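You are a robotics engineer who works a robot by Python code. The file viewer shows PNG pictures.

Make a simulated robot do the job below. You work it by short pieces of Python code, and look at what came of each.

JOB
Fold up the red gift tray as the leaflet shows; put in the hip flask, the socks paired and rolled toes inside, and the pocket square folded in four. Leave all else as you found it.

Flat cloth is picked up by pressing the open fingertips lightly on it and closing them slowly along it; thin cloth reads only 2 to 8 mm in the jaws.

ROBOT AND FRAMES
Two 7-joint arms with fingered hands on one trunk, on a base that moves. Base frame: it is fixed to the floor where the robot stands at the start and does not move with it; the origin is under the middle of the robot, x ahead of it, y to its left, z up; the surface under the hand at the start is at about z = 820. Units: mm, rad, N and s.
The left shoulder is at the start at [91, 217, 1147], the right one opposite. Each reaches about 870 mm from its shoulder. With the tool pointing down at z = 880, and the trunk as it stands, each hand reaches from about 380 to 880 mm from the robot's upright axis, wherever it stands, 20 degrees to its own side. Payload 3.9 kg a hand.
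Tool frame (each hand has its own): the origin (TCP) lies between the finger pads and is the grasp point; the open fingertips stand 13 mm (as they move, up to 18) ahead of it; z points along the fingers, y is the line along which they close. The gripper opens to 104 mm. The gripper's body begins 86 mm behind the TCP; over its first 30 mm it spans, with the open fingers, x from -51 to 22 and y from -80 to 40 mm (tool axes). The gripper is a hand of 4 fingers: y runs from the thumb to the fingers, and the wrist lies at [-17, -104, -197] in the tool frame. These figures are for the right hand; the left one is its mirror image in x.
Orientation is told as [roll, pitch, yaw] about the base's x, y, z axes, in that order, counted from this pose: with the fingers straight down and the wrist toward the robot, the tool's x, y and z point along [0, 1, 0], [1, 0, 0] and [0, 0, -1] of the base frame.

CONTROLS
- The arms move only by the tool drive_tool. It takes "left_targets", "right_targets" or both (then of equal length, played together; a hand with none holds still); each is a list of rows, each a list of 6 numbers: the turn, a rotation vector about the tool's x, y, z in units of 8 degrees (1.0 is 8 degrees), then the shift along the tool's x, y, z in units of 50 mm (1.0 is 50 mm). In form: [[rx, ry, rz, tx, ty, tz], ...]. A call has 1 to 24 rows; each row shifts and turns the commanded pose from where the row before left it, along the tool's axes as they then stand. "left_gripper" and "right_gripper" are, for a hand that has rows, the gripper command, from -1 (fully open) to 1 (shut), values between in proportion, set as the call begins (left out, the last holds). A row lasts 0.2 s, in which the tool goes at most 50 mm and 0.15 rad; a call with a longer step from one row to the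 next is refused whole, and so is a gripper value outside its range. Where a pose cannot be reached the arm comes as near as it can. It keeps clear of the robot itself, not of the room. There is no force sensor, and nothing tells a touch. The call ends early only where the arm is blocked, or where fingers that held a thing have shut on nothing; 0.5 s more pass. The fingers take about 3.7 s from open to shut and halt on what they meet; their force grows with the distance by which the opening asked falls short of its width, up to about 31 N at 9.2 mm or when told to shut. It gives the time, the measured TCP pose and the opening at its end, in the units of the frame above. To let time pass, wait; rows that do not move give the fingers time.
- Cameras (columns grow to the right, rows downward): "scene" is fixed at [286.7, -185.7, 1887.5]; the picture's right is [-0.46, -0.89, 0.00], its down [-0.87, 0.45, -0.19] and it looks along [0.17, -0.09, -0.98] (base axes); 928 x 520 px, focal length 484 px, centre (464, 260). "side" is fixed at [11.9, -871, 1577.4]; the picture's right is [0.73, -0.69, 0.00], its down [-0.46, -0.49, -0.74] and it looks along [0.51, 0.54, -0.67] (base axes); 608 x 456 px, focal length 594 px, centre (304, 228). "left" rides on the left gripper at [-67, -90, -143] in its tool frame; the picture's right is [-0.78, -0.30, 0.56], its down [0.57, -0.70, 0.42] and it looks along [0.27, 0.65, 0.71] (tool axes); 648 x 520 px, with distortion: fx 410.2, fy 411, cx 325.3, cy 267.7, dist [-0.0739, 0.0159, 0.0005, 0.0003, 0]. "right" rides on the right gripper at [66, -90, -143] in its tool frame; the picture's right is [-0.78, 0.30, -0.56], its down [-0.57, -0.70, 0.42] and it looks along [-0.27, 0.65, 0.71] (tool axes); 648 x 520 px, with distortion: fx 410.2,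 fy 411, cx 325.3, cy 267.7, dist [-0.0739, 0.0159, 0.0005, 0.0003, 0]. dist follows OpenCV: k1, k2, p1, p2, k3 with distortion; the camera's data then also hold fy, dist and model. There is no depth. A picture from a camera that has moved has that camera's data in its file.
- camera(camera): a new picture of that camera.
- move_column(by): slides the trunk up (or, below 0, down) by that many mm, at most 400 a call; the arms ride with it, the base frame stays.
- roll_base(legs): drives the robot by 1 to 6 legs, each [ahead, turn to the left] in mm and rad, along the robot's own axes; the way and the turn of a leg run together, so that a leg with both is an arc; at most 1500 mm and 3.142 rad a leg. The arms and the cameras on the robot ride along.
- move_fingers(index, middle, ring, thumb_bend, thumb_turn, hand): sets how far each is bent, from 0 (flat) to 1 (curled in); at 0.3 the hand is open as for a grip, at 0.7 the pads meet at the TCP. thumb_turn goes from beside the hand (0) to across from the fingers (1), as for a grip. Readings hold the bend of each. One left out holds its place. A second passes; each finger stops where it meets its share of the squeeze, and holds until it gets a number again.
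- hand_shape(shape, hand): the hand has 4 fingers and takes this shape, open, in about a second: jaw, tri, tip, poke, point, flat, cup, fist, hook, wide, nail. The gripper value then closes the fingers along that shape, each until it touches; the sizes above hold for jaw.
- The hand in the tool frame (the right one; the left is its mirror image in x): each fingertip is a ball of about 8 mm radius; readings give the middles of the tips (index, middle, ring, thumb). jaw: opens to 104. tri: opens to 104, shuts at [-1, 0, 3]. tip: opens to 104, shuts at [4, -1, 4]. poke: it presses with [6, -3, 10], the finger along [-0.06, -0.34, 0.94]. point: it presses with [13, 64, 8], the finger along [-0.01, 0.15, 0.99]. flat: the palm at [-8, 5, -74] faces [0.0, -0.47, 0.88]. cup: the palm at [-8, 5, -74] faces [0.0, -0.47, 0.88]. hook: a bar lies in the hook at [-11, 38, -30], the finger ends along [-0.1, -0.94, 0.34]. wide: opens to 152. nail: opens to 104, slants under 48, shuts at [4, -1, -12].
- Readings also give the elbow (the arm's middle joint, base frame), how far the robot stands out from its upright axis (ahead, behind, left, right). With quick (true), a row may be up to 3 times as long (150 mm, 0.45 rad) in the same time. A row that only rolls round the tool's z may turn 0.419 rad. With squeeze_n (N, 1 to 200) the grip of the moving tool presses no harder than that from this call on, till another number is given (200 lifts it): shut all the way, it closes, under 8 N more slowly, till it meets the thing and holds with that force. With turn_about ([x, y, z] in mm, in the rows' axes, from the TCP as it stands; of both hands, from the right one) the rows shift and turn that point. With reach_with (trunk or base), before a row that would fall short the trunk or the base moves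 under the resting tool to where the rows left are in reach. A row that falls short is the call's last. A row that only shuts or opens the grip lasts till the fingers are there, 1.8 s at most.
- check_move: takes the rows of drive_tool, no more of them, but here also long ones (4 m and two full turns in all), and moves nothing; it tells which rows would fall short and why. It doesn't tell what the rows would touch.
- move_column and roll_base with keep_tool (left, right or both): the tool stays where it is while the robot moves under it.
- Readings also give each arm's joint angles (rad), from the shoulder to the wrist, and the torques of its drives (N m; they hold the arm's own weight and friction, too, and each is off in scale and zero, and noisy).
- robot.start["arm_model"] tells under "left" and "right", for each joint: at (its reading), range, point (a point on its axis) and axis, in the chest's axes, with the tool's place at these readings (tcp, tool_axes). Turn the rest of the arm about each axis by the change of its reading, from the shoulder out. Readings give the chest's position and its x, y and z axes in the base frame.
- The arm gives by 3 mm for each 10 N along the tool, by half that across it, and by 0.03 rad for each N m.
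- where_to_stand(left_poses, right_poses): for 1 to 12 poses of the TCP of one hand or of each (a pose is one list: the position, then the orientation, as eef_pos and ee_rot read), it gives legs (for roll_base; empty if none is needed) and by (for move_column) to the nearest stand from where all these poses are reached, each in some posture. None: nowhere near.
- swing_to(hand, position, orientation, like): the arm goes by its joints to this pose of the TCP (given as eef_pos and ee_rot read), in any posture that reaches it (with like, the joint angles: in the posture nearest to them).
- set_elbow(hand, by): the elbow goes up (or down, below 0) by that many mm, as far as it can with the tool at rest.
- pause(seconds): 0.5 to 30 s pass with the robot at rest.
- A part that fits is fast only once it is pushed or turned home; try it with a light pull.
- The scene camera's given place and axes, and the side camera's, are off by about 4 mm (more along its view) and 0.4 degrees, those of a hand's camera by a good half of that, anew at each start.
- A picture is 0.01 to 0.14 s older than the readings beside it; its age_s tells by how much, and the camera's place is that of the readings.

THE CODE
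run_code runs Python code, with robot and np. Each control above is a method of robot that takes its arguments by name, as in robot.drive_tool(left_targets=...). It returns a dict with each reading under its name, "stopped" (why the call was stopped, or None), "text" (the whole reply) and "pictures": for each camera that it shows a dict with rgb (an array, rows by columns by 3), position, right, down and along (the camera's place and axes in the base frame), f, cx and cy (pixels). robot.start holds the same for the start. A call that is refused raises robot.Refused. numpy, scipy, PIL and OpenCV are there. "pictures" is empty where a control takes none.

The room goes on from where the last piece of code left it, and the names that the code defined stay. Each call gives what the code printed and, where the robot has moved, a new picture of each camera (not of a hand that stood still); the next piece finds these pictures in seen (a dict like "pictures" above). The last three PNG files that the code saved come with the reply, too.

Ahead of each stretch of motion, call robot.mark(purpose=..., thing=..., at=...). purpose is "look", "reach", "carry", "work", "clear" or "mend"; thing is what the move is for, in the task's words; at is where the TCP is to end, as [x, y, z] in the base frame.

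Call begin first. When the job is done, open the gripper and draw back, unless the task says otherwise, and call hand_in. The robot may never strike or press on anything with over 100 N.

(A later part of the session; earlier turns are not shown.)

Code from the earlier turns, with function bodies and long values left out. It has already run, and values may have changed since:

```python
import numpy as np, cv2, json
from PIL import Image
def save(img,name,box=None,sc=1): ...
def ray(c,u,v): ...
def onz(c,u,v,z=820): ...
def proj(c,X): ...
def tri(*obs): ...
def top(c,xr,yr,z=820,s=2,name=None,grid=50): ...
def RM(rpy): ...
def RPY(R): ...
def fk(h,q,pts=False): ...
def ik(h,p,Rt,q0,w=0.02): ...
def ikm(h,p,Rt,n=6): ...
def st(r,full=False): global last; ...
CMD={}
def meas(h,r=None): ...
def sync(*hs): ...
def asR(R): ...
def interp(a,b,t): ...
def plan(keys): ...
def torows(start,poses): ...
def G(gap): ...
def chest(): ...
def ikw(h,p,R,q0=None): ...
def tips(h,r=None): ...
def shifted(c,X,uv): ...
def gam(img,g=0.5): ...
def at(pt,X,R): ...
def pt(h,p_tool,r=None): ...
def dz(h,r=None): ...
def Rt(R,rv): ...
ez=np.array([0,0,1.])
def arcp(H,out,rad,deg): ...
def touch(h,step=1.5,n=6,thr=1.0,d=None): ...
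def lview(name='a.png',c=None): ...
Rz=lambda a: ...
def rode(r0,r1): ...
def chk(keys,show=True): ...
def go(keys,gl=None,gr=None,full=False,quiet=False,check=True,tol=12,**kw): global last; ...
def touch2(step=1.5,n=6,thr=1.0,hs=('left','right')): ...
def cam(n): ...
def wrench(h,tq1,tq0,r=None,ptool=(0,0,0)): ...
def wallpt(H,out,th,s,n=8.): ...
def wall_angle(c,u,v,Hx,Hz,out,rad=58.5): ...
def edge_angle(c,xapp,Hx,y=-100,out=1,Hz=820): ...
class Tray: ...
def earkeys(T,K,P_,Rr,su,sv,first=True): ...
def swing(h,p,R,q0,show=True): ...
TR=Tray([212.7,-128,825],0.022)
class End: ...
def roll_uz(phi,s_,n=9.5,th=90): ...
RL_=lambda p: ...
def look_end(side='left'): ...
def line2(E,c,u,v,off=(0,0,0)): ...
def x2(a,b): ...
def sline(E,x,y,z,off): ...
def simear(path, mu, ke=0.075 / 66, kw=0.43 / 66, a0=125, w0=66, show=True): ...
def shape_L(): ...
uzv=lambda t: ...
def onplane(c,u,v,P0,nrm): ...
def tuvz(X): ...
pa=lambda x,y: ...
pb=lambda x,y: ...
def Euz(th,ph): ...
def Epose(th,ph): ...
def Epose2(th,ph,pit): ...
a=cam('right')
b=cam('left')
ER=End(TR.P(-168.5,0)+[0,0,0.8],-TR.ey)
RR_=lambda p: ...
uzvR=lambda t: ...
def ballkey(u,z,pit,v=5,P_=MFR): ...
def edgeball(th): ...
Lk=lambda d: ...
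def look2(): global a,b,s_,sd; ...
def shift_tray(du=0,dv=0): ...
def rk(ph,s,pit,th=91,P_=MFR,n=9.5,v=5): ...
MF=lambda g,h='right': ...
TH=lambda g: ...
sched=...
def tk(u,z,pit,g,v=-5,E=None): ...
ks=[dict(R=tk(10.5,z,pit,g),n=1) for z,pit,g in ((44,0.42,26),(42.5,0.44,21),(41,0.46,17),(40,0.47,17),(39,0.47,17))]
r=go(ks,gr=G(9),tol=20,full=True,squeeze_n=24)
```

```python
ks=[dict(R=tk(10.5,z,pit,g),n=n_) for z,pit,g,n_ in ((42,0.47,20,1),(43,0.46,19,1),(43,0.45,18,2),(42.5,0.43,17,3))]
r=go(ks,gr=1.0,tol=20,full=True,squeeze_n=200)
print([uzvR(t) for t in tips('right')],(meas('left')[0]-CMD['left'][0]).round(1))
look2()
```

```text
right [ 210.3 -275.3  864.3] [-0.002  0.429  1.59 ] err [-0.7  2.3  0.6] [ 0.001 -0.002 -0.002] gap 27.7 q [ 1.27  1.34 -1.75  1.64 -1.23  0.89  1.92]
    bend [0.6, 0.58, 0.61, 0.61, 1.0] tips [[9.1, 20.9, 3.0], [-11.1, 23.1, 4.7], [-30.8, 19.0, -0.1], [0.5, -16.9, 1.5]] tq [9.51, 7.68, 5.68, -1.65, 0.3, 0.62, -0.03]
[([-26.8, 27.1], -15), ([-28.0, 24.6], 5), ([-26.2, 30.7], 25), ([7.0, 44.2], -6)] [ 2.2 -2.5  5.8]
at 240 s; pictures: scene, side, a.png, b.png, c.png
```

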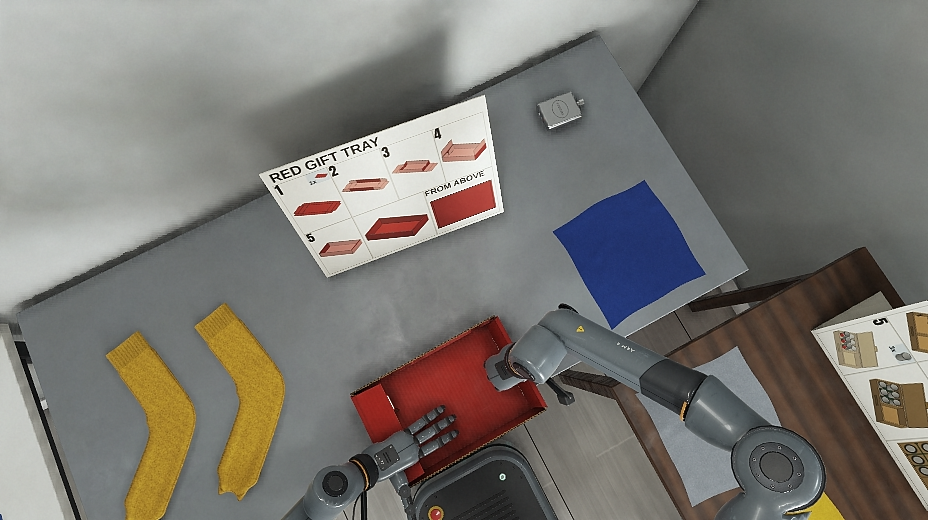

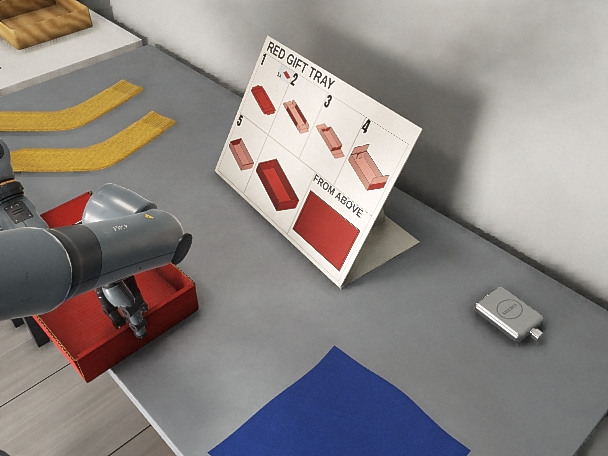

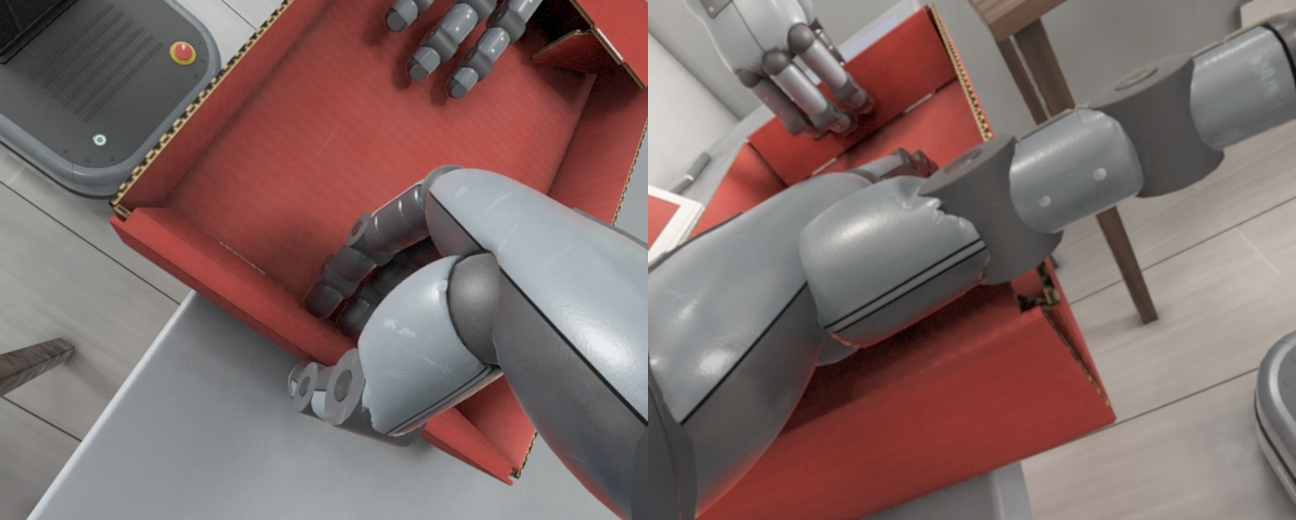

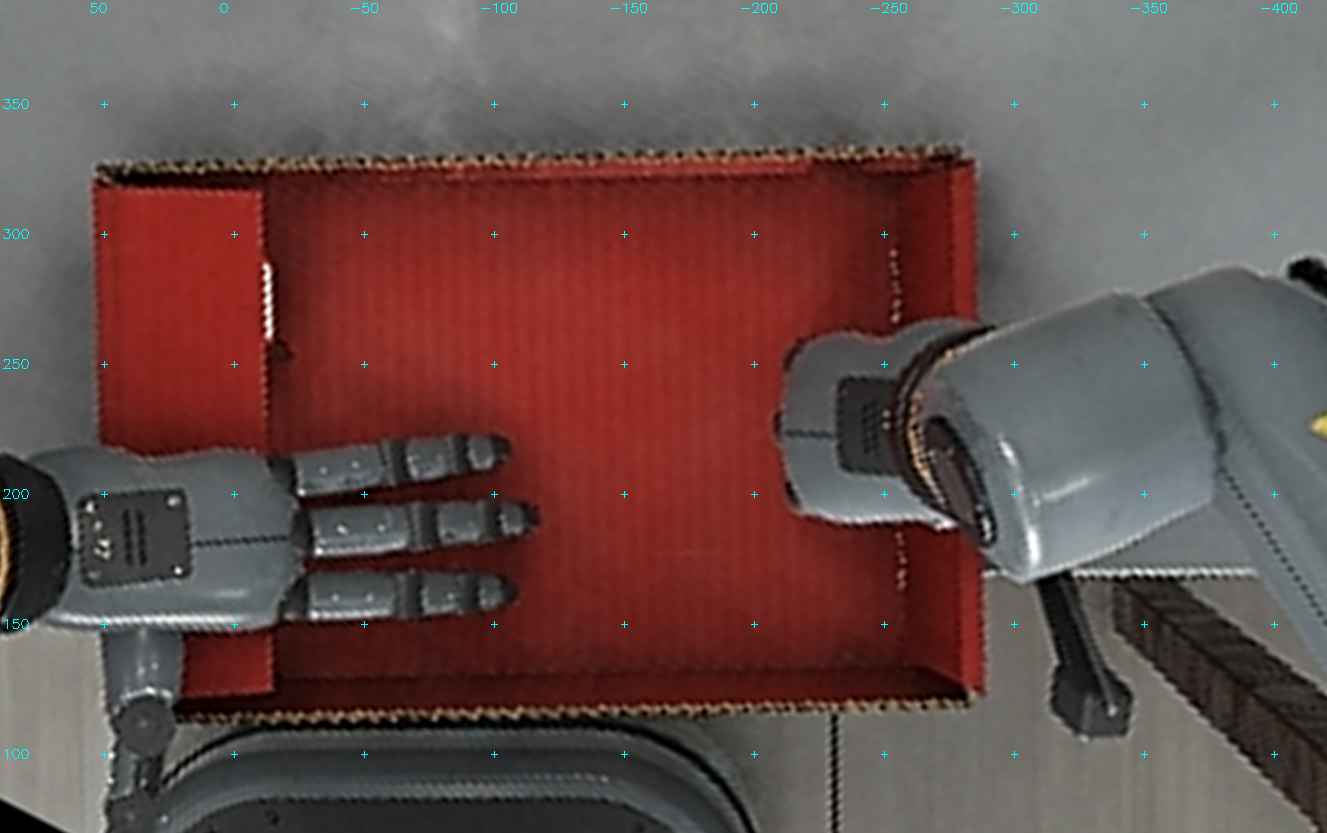

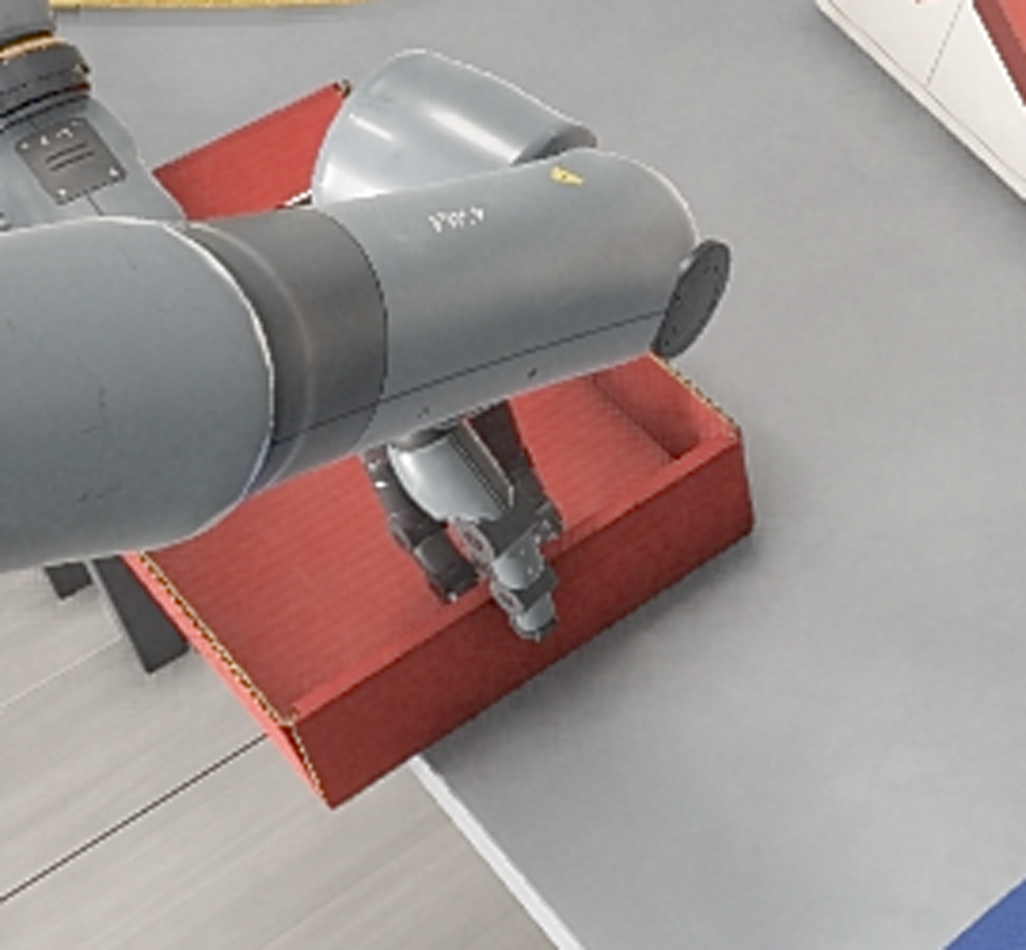

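```python
save(gam(a['rgb'],0.6),'a.png',box=(90,150,340,370),sc=4.8)
save(gam(b['rgb'],0.6),'b.png',box=(70,0,350,210),sc=4.5)
save(gam(a['rgb'],0.6),'c.png',box=(400,370,570,510),sc=6)
```

```text
at 240 s; pictures: a.png, b.png, c.png
```

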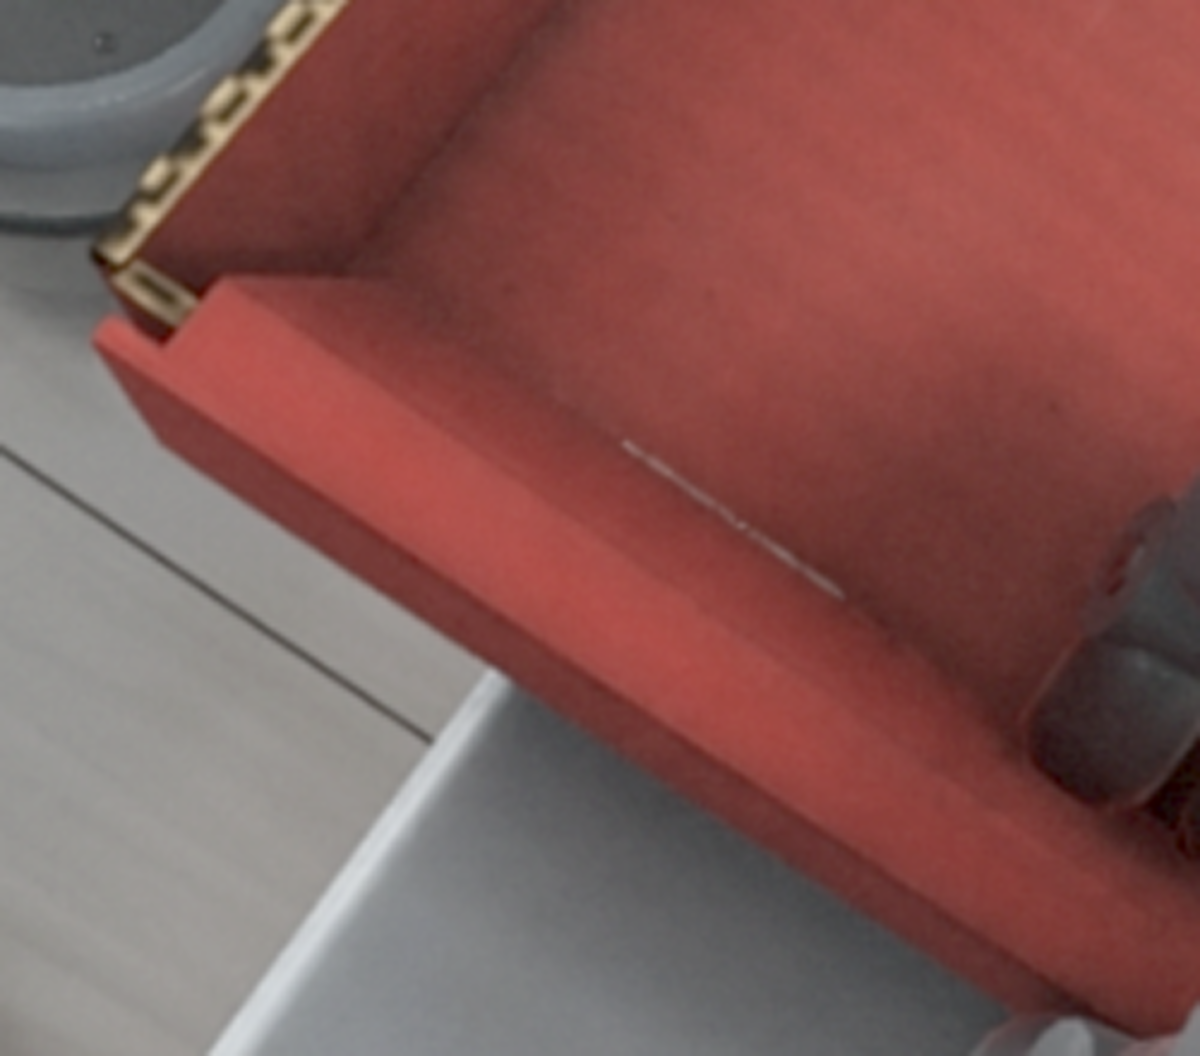

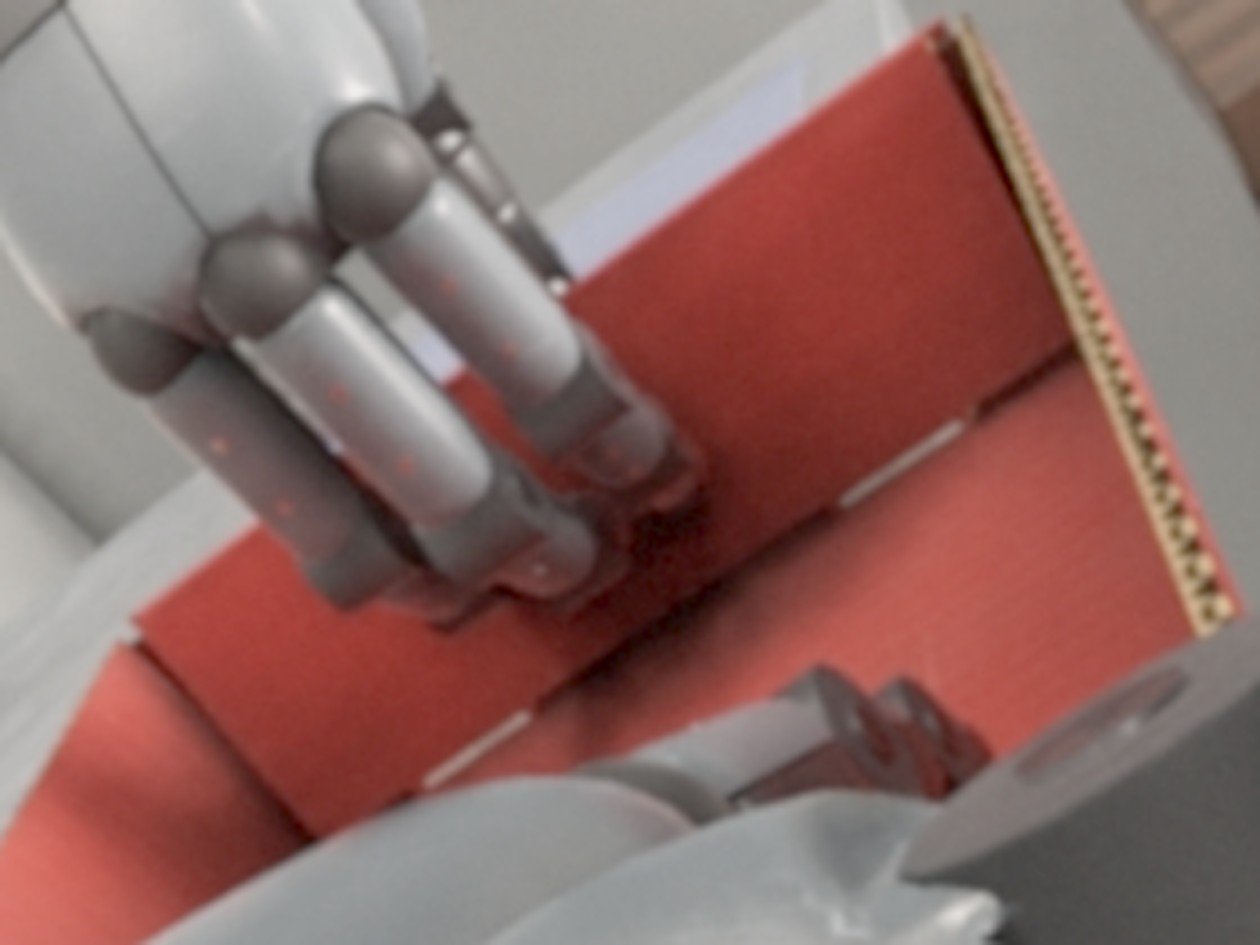

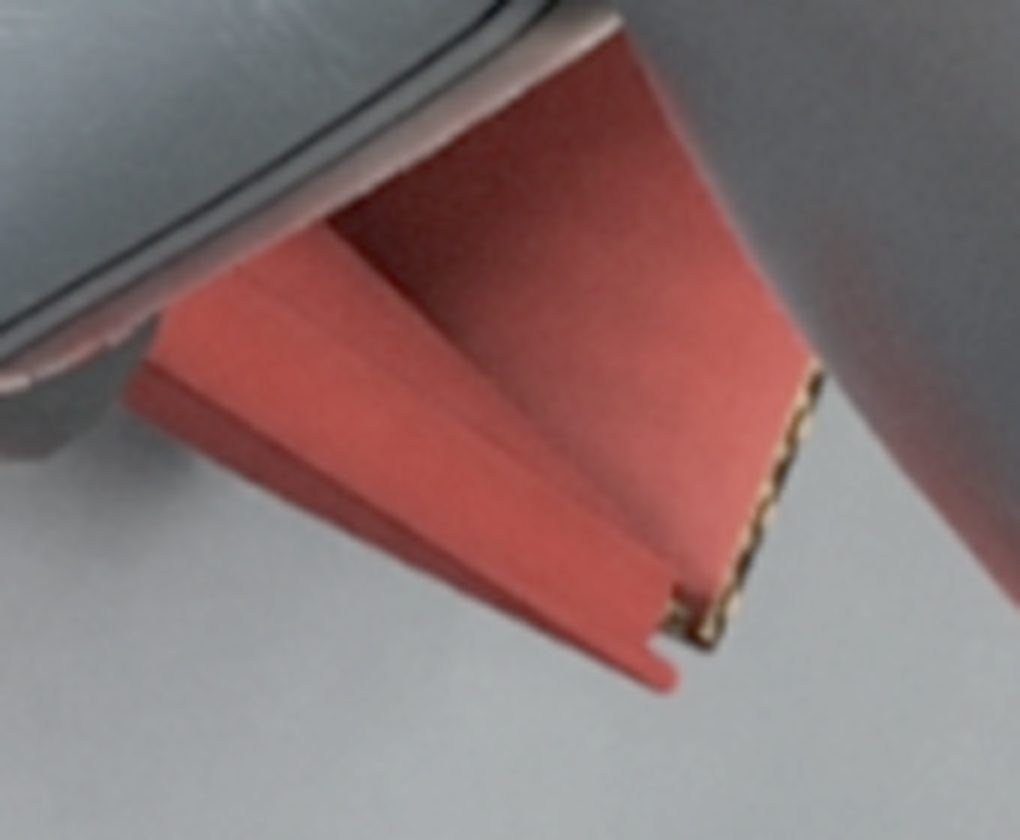

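```python
shift_tray(1.5)
print([uzvR(t) for t in tips('right')])
def fk_(u,z,pit,g,v=5): return at(MF(g),ER.P(u,z,v),RR_(pit))
k_=fk_(-33,14,0.56,37); print(ER.uz(k_[0]+k_[1]@TH(37)), ER.uz(k_[0]),ER.uz(CMD['right'][0]))
r=go([dict(R=fk_(-29,24,0.46,33),n=2),dict(R=k_,n=3)],gr=G(37),tol=20,full=True)
print([uzvR(t) for t in tips('right')])
k2_=fk_(-23,14,0.58,24); print(ER.uz(k2_[0]+k2_[1]@TH(24)), ER.uz(k2_[0]))
r=go([dict(R=k2_,n=4),dict(R=k2_,n=3)],gr=1.0,tol=20,full=True)
print([uzvR(t) for t in tips('right')],(meas('left')[0]-CMD['left'][0]).round(1))
look2(); save(gam(b['rgb'],0.6),'c.png',box=(70,0,350,210),sc=4)
```

```text
[([-25.3, 27.1], -15), ([-26.5, 24.6], 5), ([-24.7, 30.7], 25), ([8.5, 44.2], -6)]
[11.3 43.2] [-13.6  31.1] [-5.2 37.9]
right [ 210.2 -269.6  858.4] [-0.004  0.559  1.588] err [ 0.3 -0.4  1.5] [ 0.001 -0.003 -0.003] gap 39.3 q [ 1.34  1.26 -1.8   1.64 -1.39  0.93  2.11]
    bend [0.55, 0.54, 0.58, 0.56, 1.0] tips [[9.1, 26.4, 2.9], [-10.7, 29.1, 4.0], [-32.6, 24.0, 0.5], [0.1, -23.7, 2.2]] tq [10.03, 5.09, 5.65, -0.4, 0.76, 0.15, 0.07]
[([-34.1, 16.1], -15), ([-35.8, 13.8], 5), ([-33.2, 19.6], 27), ([8.1, 43.3], -6)]
[ 9.8 36.9] [-9.4 27.9]
right [ 209.8 -278.1  858.1] [-0.003  0.576  1.585] err [-0.2 -4.7  4.4] [ 0.004 -0.002 -0.006] gap 25.0 q [ 1.34  1.26 -1.8   1.64 -1.4   0.94  2.11]
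    bend [0.67, 0.65, 0.62, 0.61, 1.0] tips [[8.0, 15.3, 1.4], [-10.9, 17.3, 0.8], [-31.2, 18.8, 0.1], [1.0, -11.6, 0.4]] tq [8.09, -0.62, 5.84, 2.39, 1.96, -2.44, 0.14]
[([-16.8, 22.8], -14), ([-18.7, 22.2], 5), ([-20.2, 22.1], 25), ([5.3, 38.3], -7)] [ 1.8 -2.5  5.9]
at 243 s; pictures: scene, right, side, a.png, b.png, c.png
```

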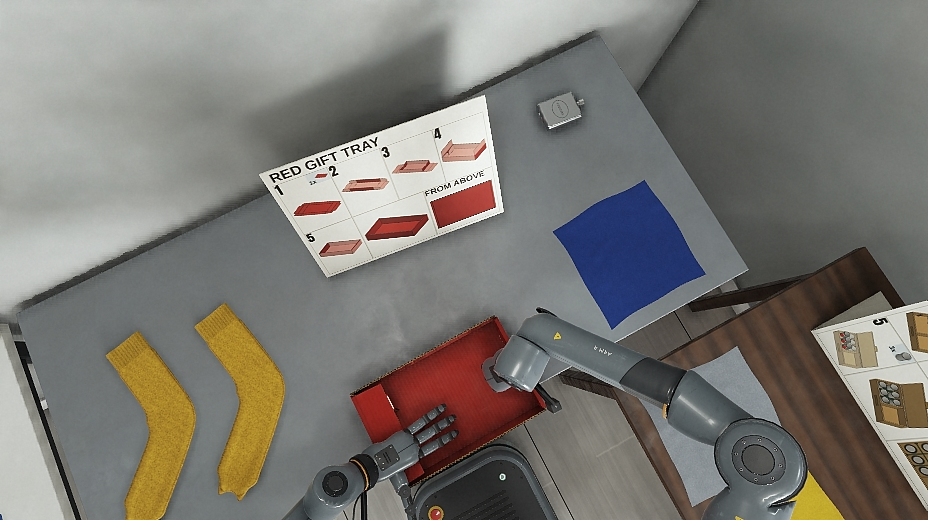

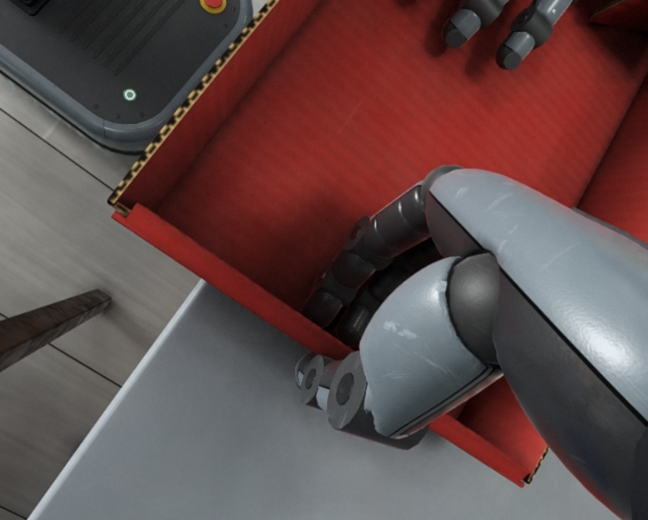

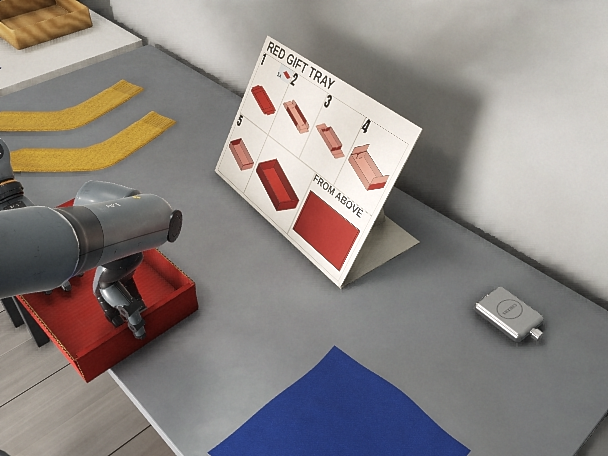

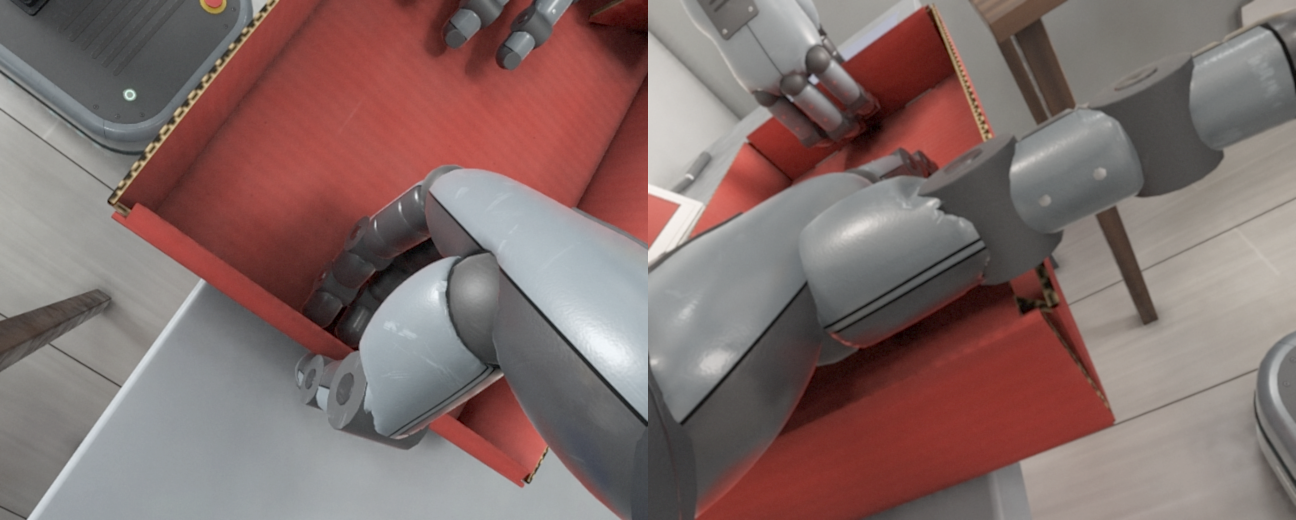

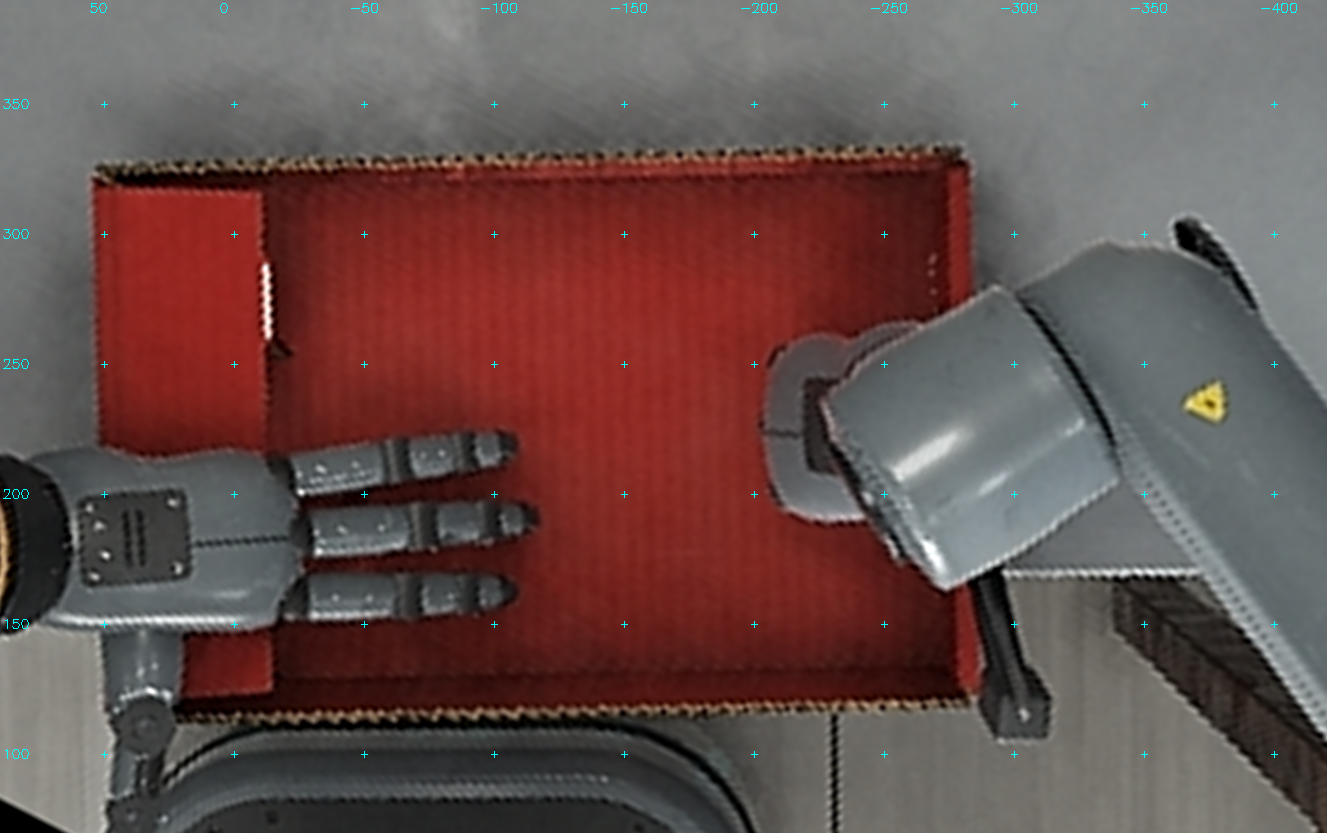

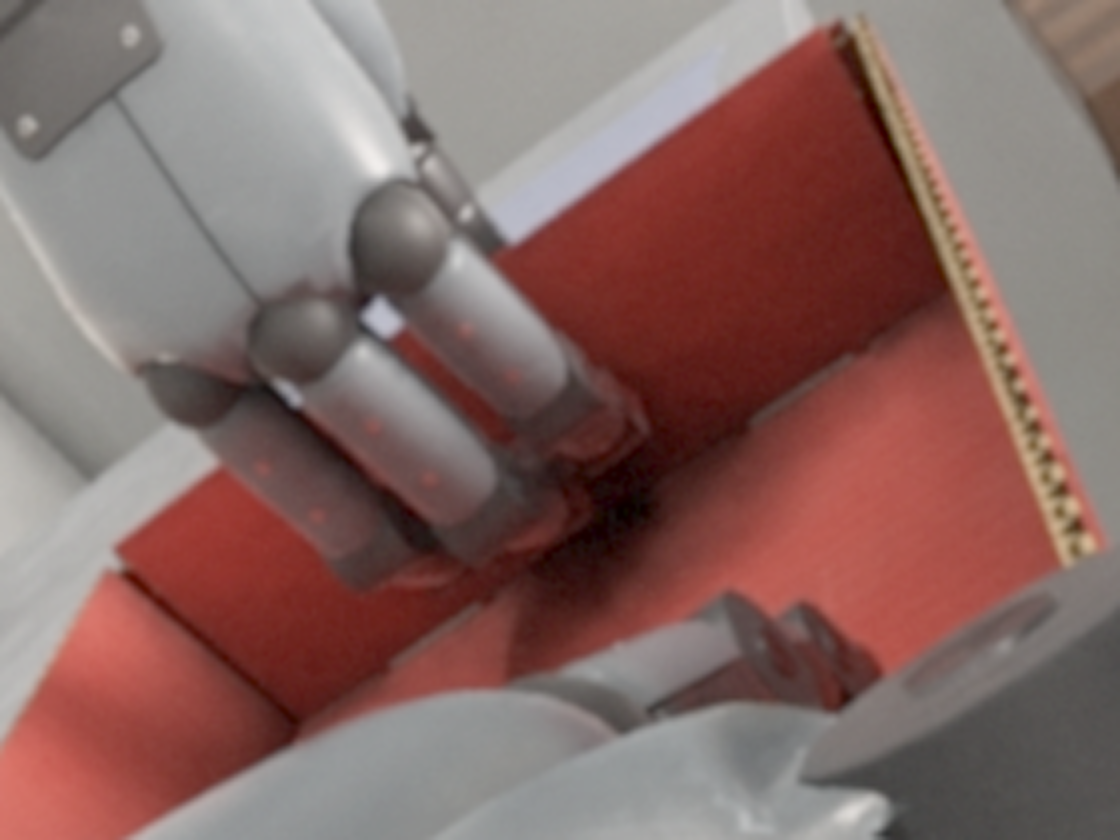

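```python
pc,Rc=CMD['right']
r=go([dict(R=(pc-7*TR.ey+1.5*ez,Rc),n=3),dict(R=(pc-7*TR.ey+1.5*ez,Rc),n=2)],gr=1.0,tol=20,full=True)
print([uzvR(t) for t in tips('right')],(meas('left')[0]-CMD['left'][0]).round(1)); print([l for l in r['text'].split('\n') if not l.startswith(('left','right','chest','robot'))])
look2(); save(gam(b['rgb'],0.6),'c.png',box=(70,0,350,210),sc=4)
```

```text
right [ 210.1 -278.9  859.4] [-0.003  0.563  1.592] err [-0.1  1.5  4.2] [ 0.017 -0.002  0.001] gap 21.6 q [ 1.33  1.28 -1.8   1.64 -1.39  0.93  2.08]
    bend [0.65, 0.64, 0.66, 0.63, 1.0] tips [[8.3, 16.3, 3.4], [-10.2, 17.8, 1.6], [-31.0, 14.9, -0.8], [-1.0, -8.9, 0.5]] tq [8.93, 4.39, 4.65, -1.01, -0.02, -0.15, 0.01]
[([-15.9, 22.0], -14), ([-18.1, 22.8], 4), ([-16.9, 26.4], 25), ([3.9, 37.9], -5)] [ 1.7 -1.9  5.9]
['clock: 244.9', 'trunk travel left (down, up): [-681.0, 259.0]', 'stands out: [570.0, 240.0, 460.0, 520.0]']
at 245 s; pictures: scene, right, side, a.png, b.png, c.png
```

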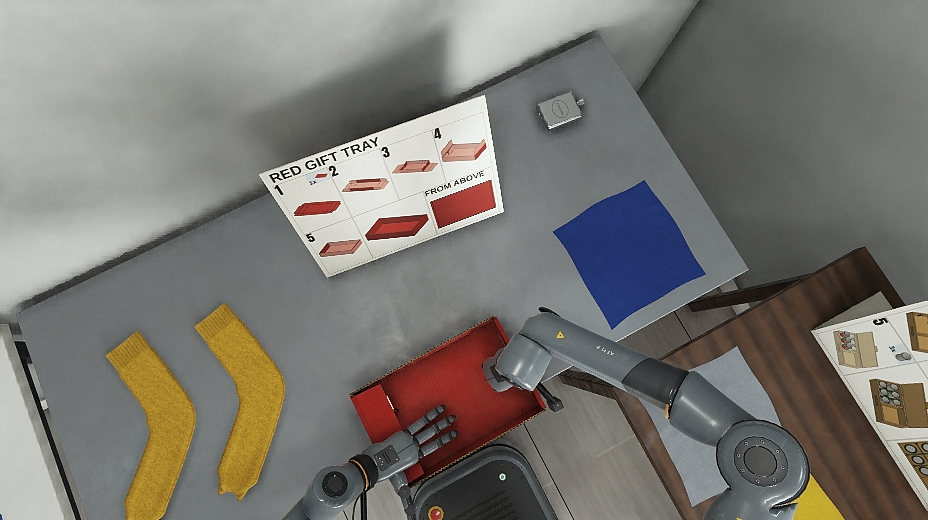

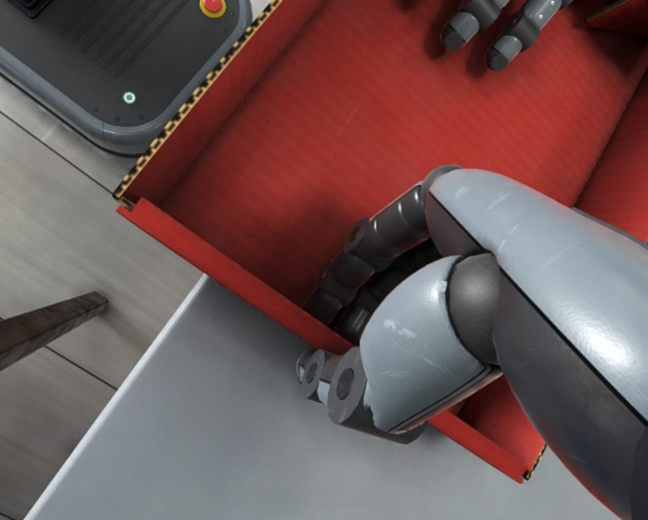

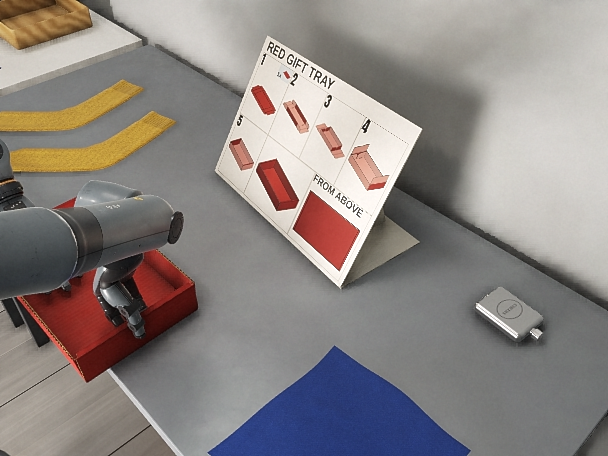

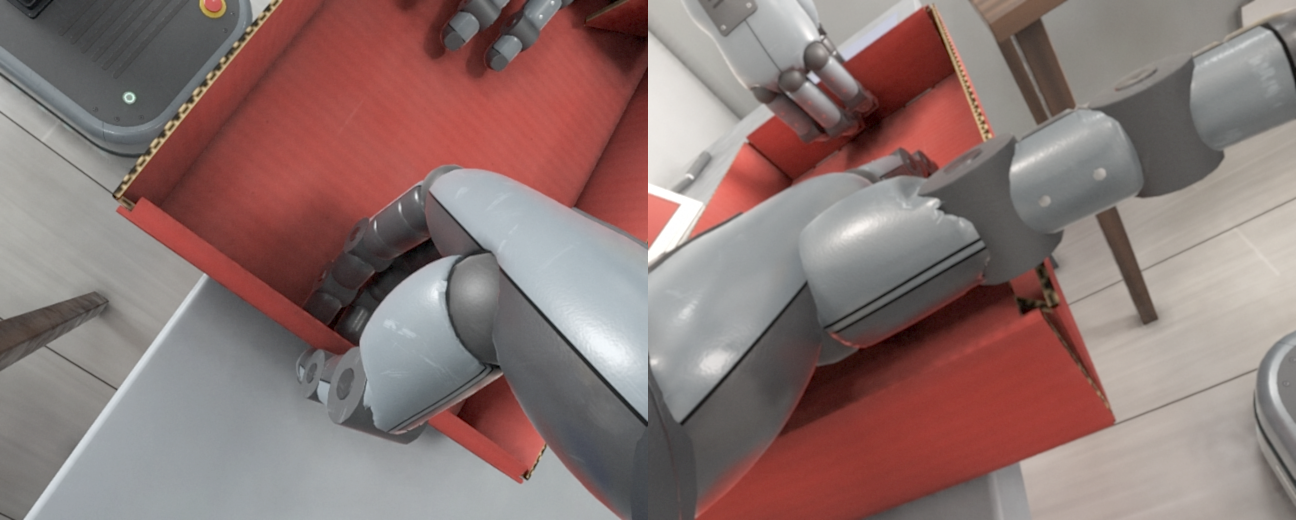

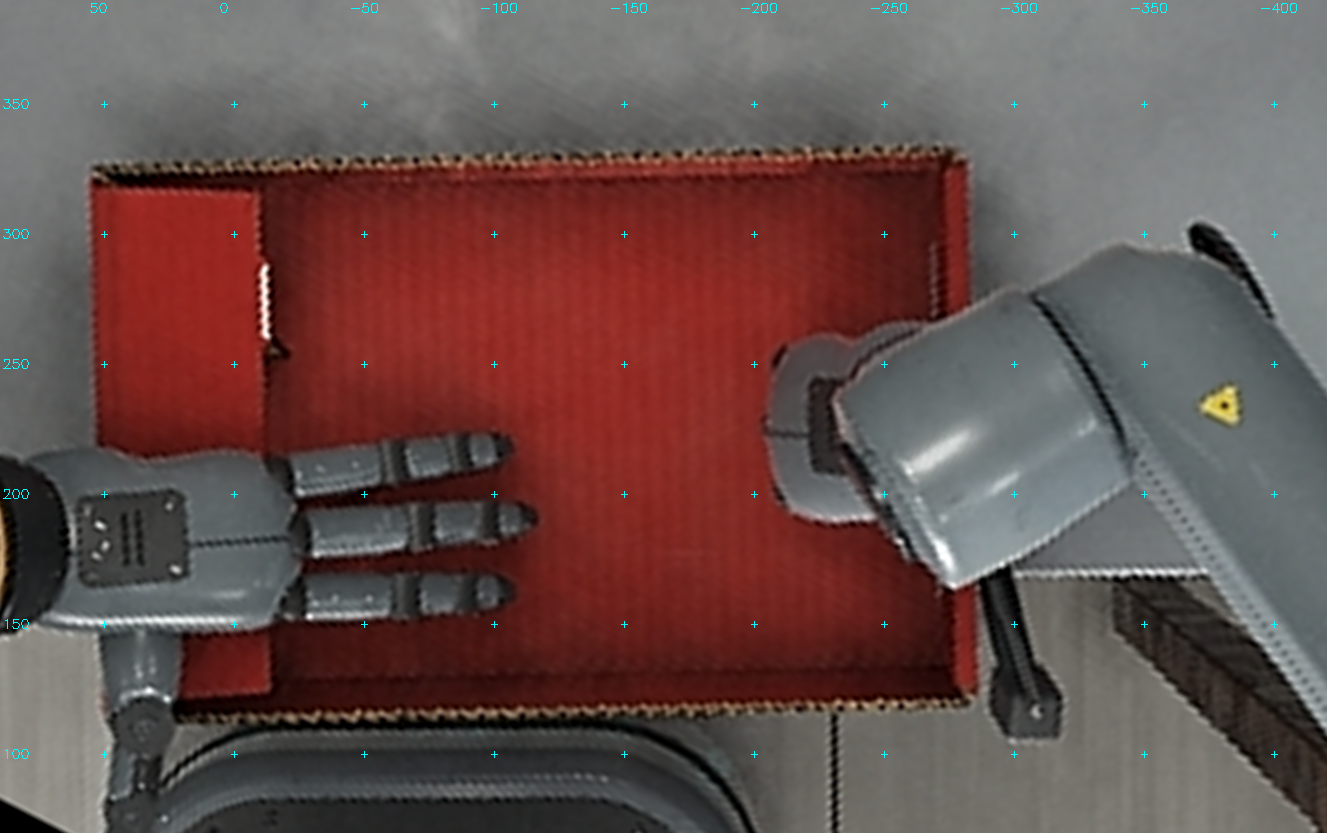

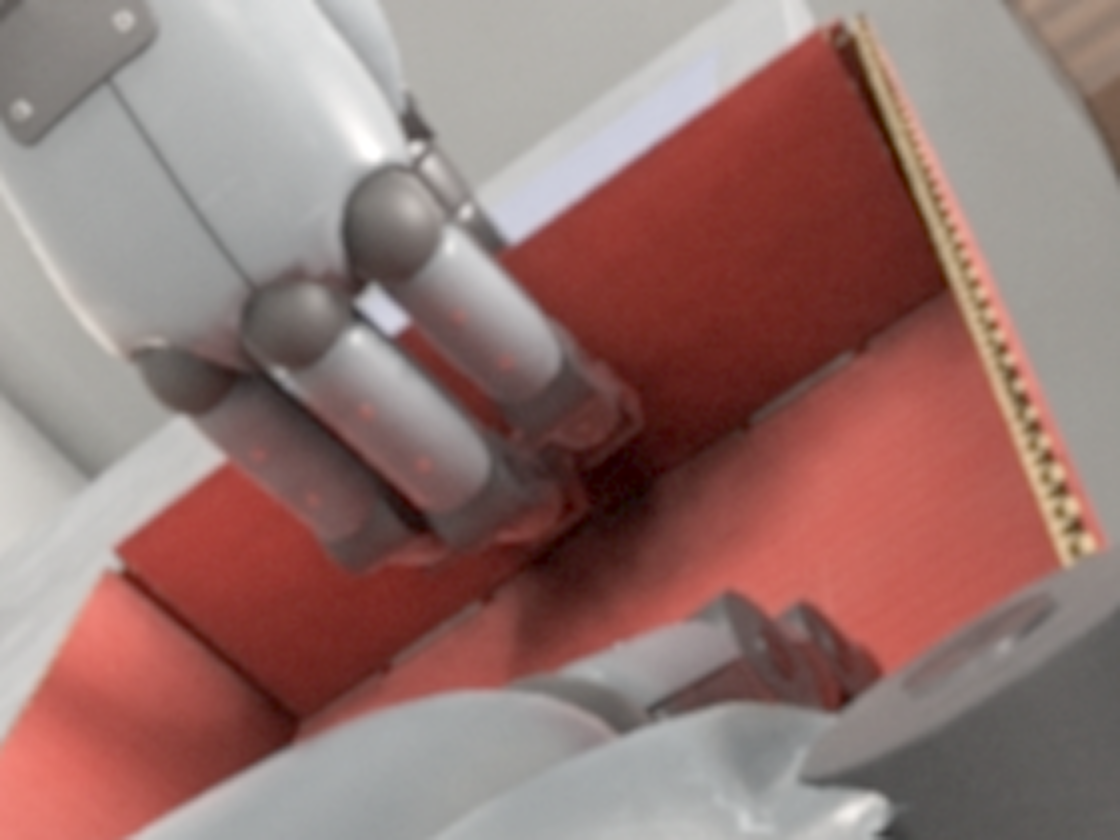

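```python
b0=b
pc,Rc=CMD['right']; Pt=np.array([0,-14,-16.]); Xt=pc+Rc@Pt
kk=at(Pt,Xt-2.5*ez,Rt(Rc,[0.07,0,0]))
r=go([dict(R=kk,n=3)],tol=20,full=True)
print([uzvR(t) for t in tips('right')])
look2()
def zl(c): return cv2.resize(gam(c['rgb'],0.5)[60:130,230:330],None,fx=6,fy=6,interpolation=cv2.INTER_CUBIC)
Image.fromarray(np.hstack([zl(b0),zl(b)])).save('c.png')
```

```text
right [ 210.2 -278.   859. ] [-0.005  0.62   1.59 ] err [0.  3.9 6.4] [ 0.03  -0.003  0.   ] gap 23.1 q [ 1.36  1.24 -1.82  1.64 -1.44  0.96  2.15]
    bend [0.66, 0.64, 0.66, 0.63, 1.0] tips [[8.5, 15.6, 1.6], [-10.2, 17.8, 1.6], [-31.0, 14.9, -0.8], [-0.5, -12.0, -0.2]] tq [7.53, 4.4, 2.38, -2.11, -1.02, -0.2, -0.12]
[([-16.6, 22.8], -14), ([-18.4, 21.6], 4), ([-17.4, 25.3], 25), ([4.8, 40.3], -5)]
at 246 s; pictures: scene, right, side, a.png, b.png, c.png
```

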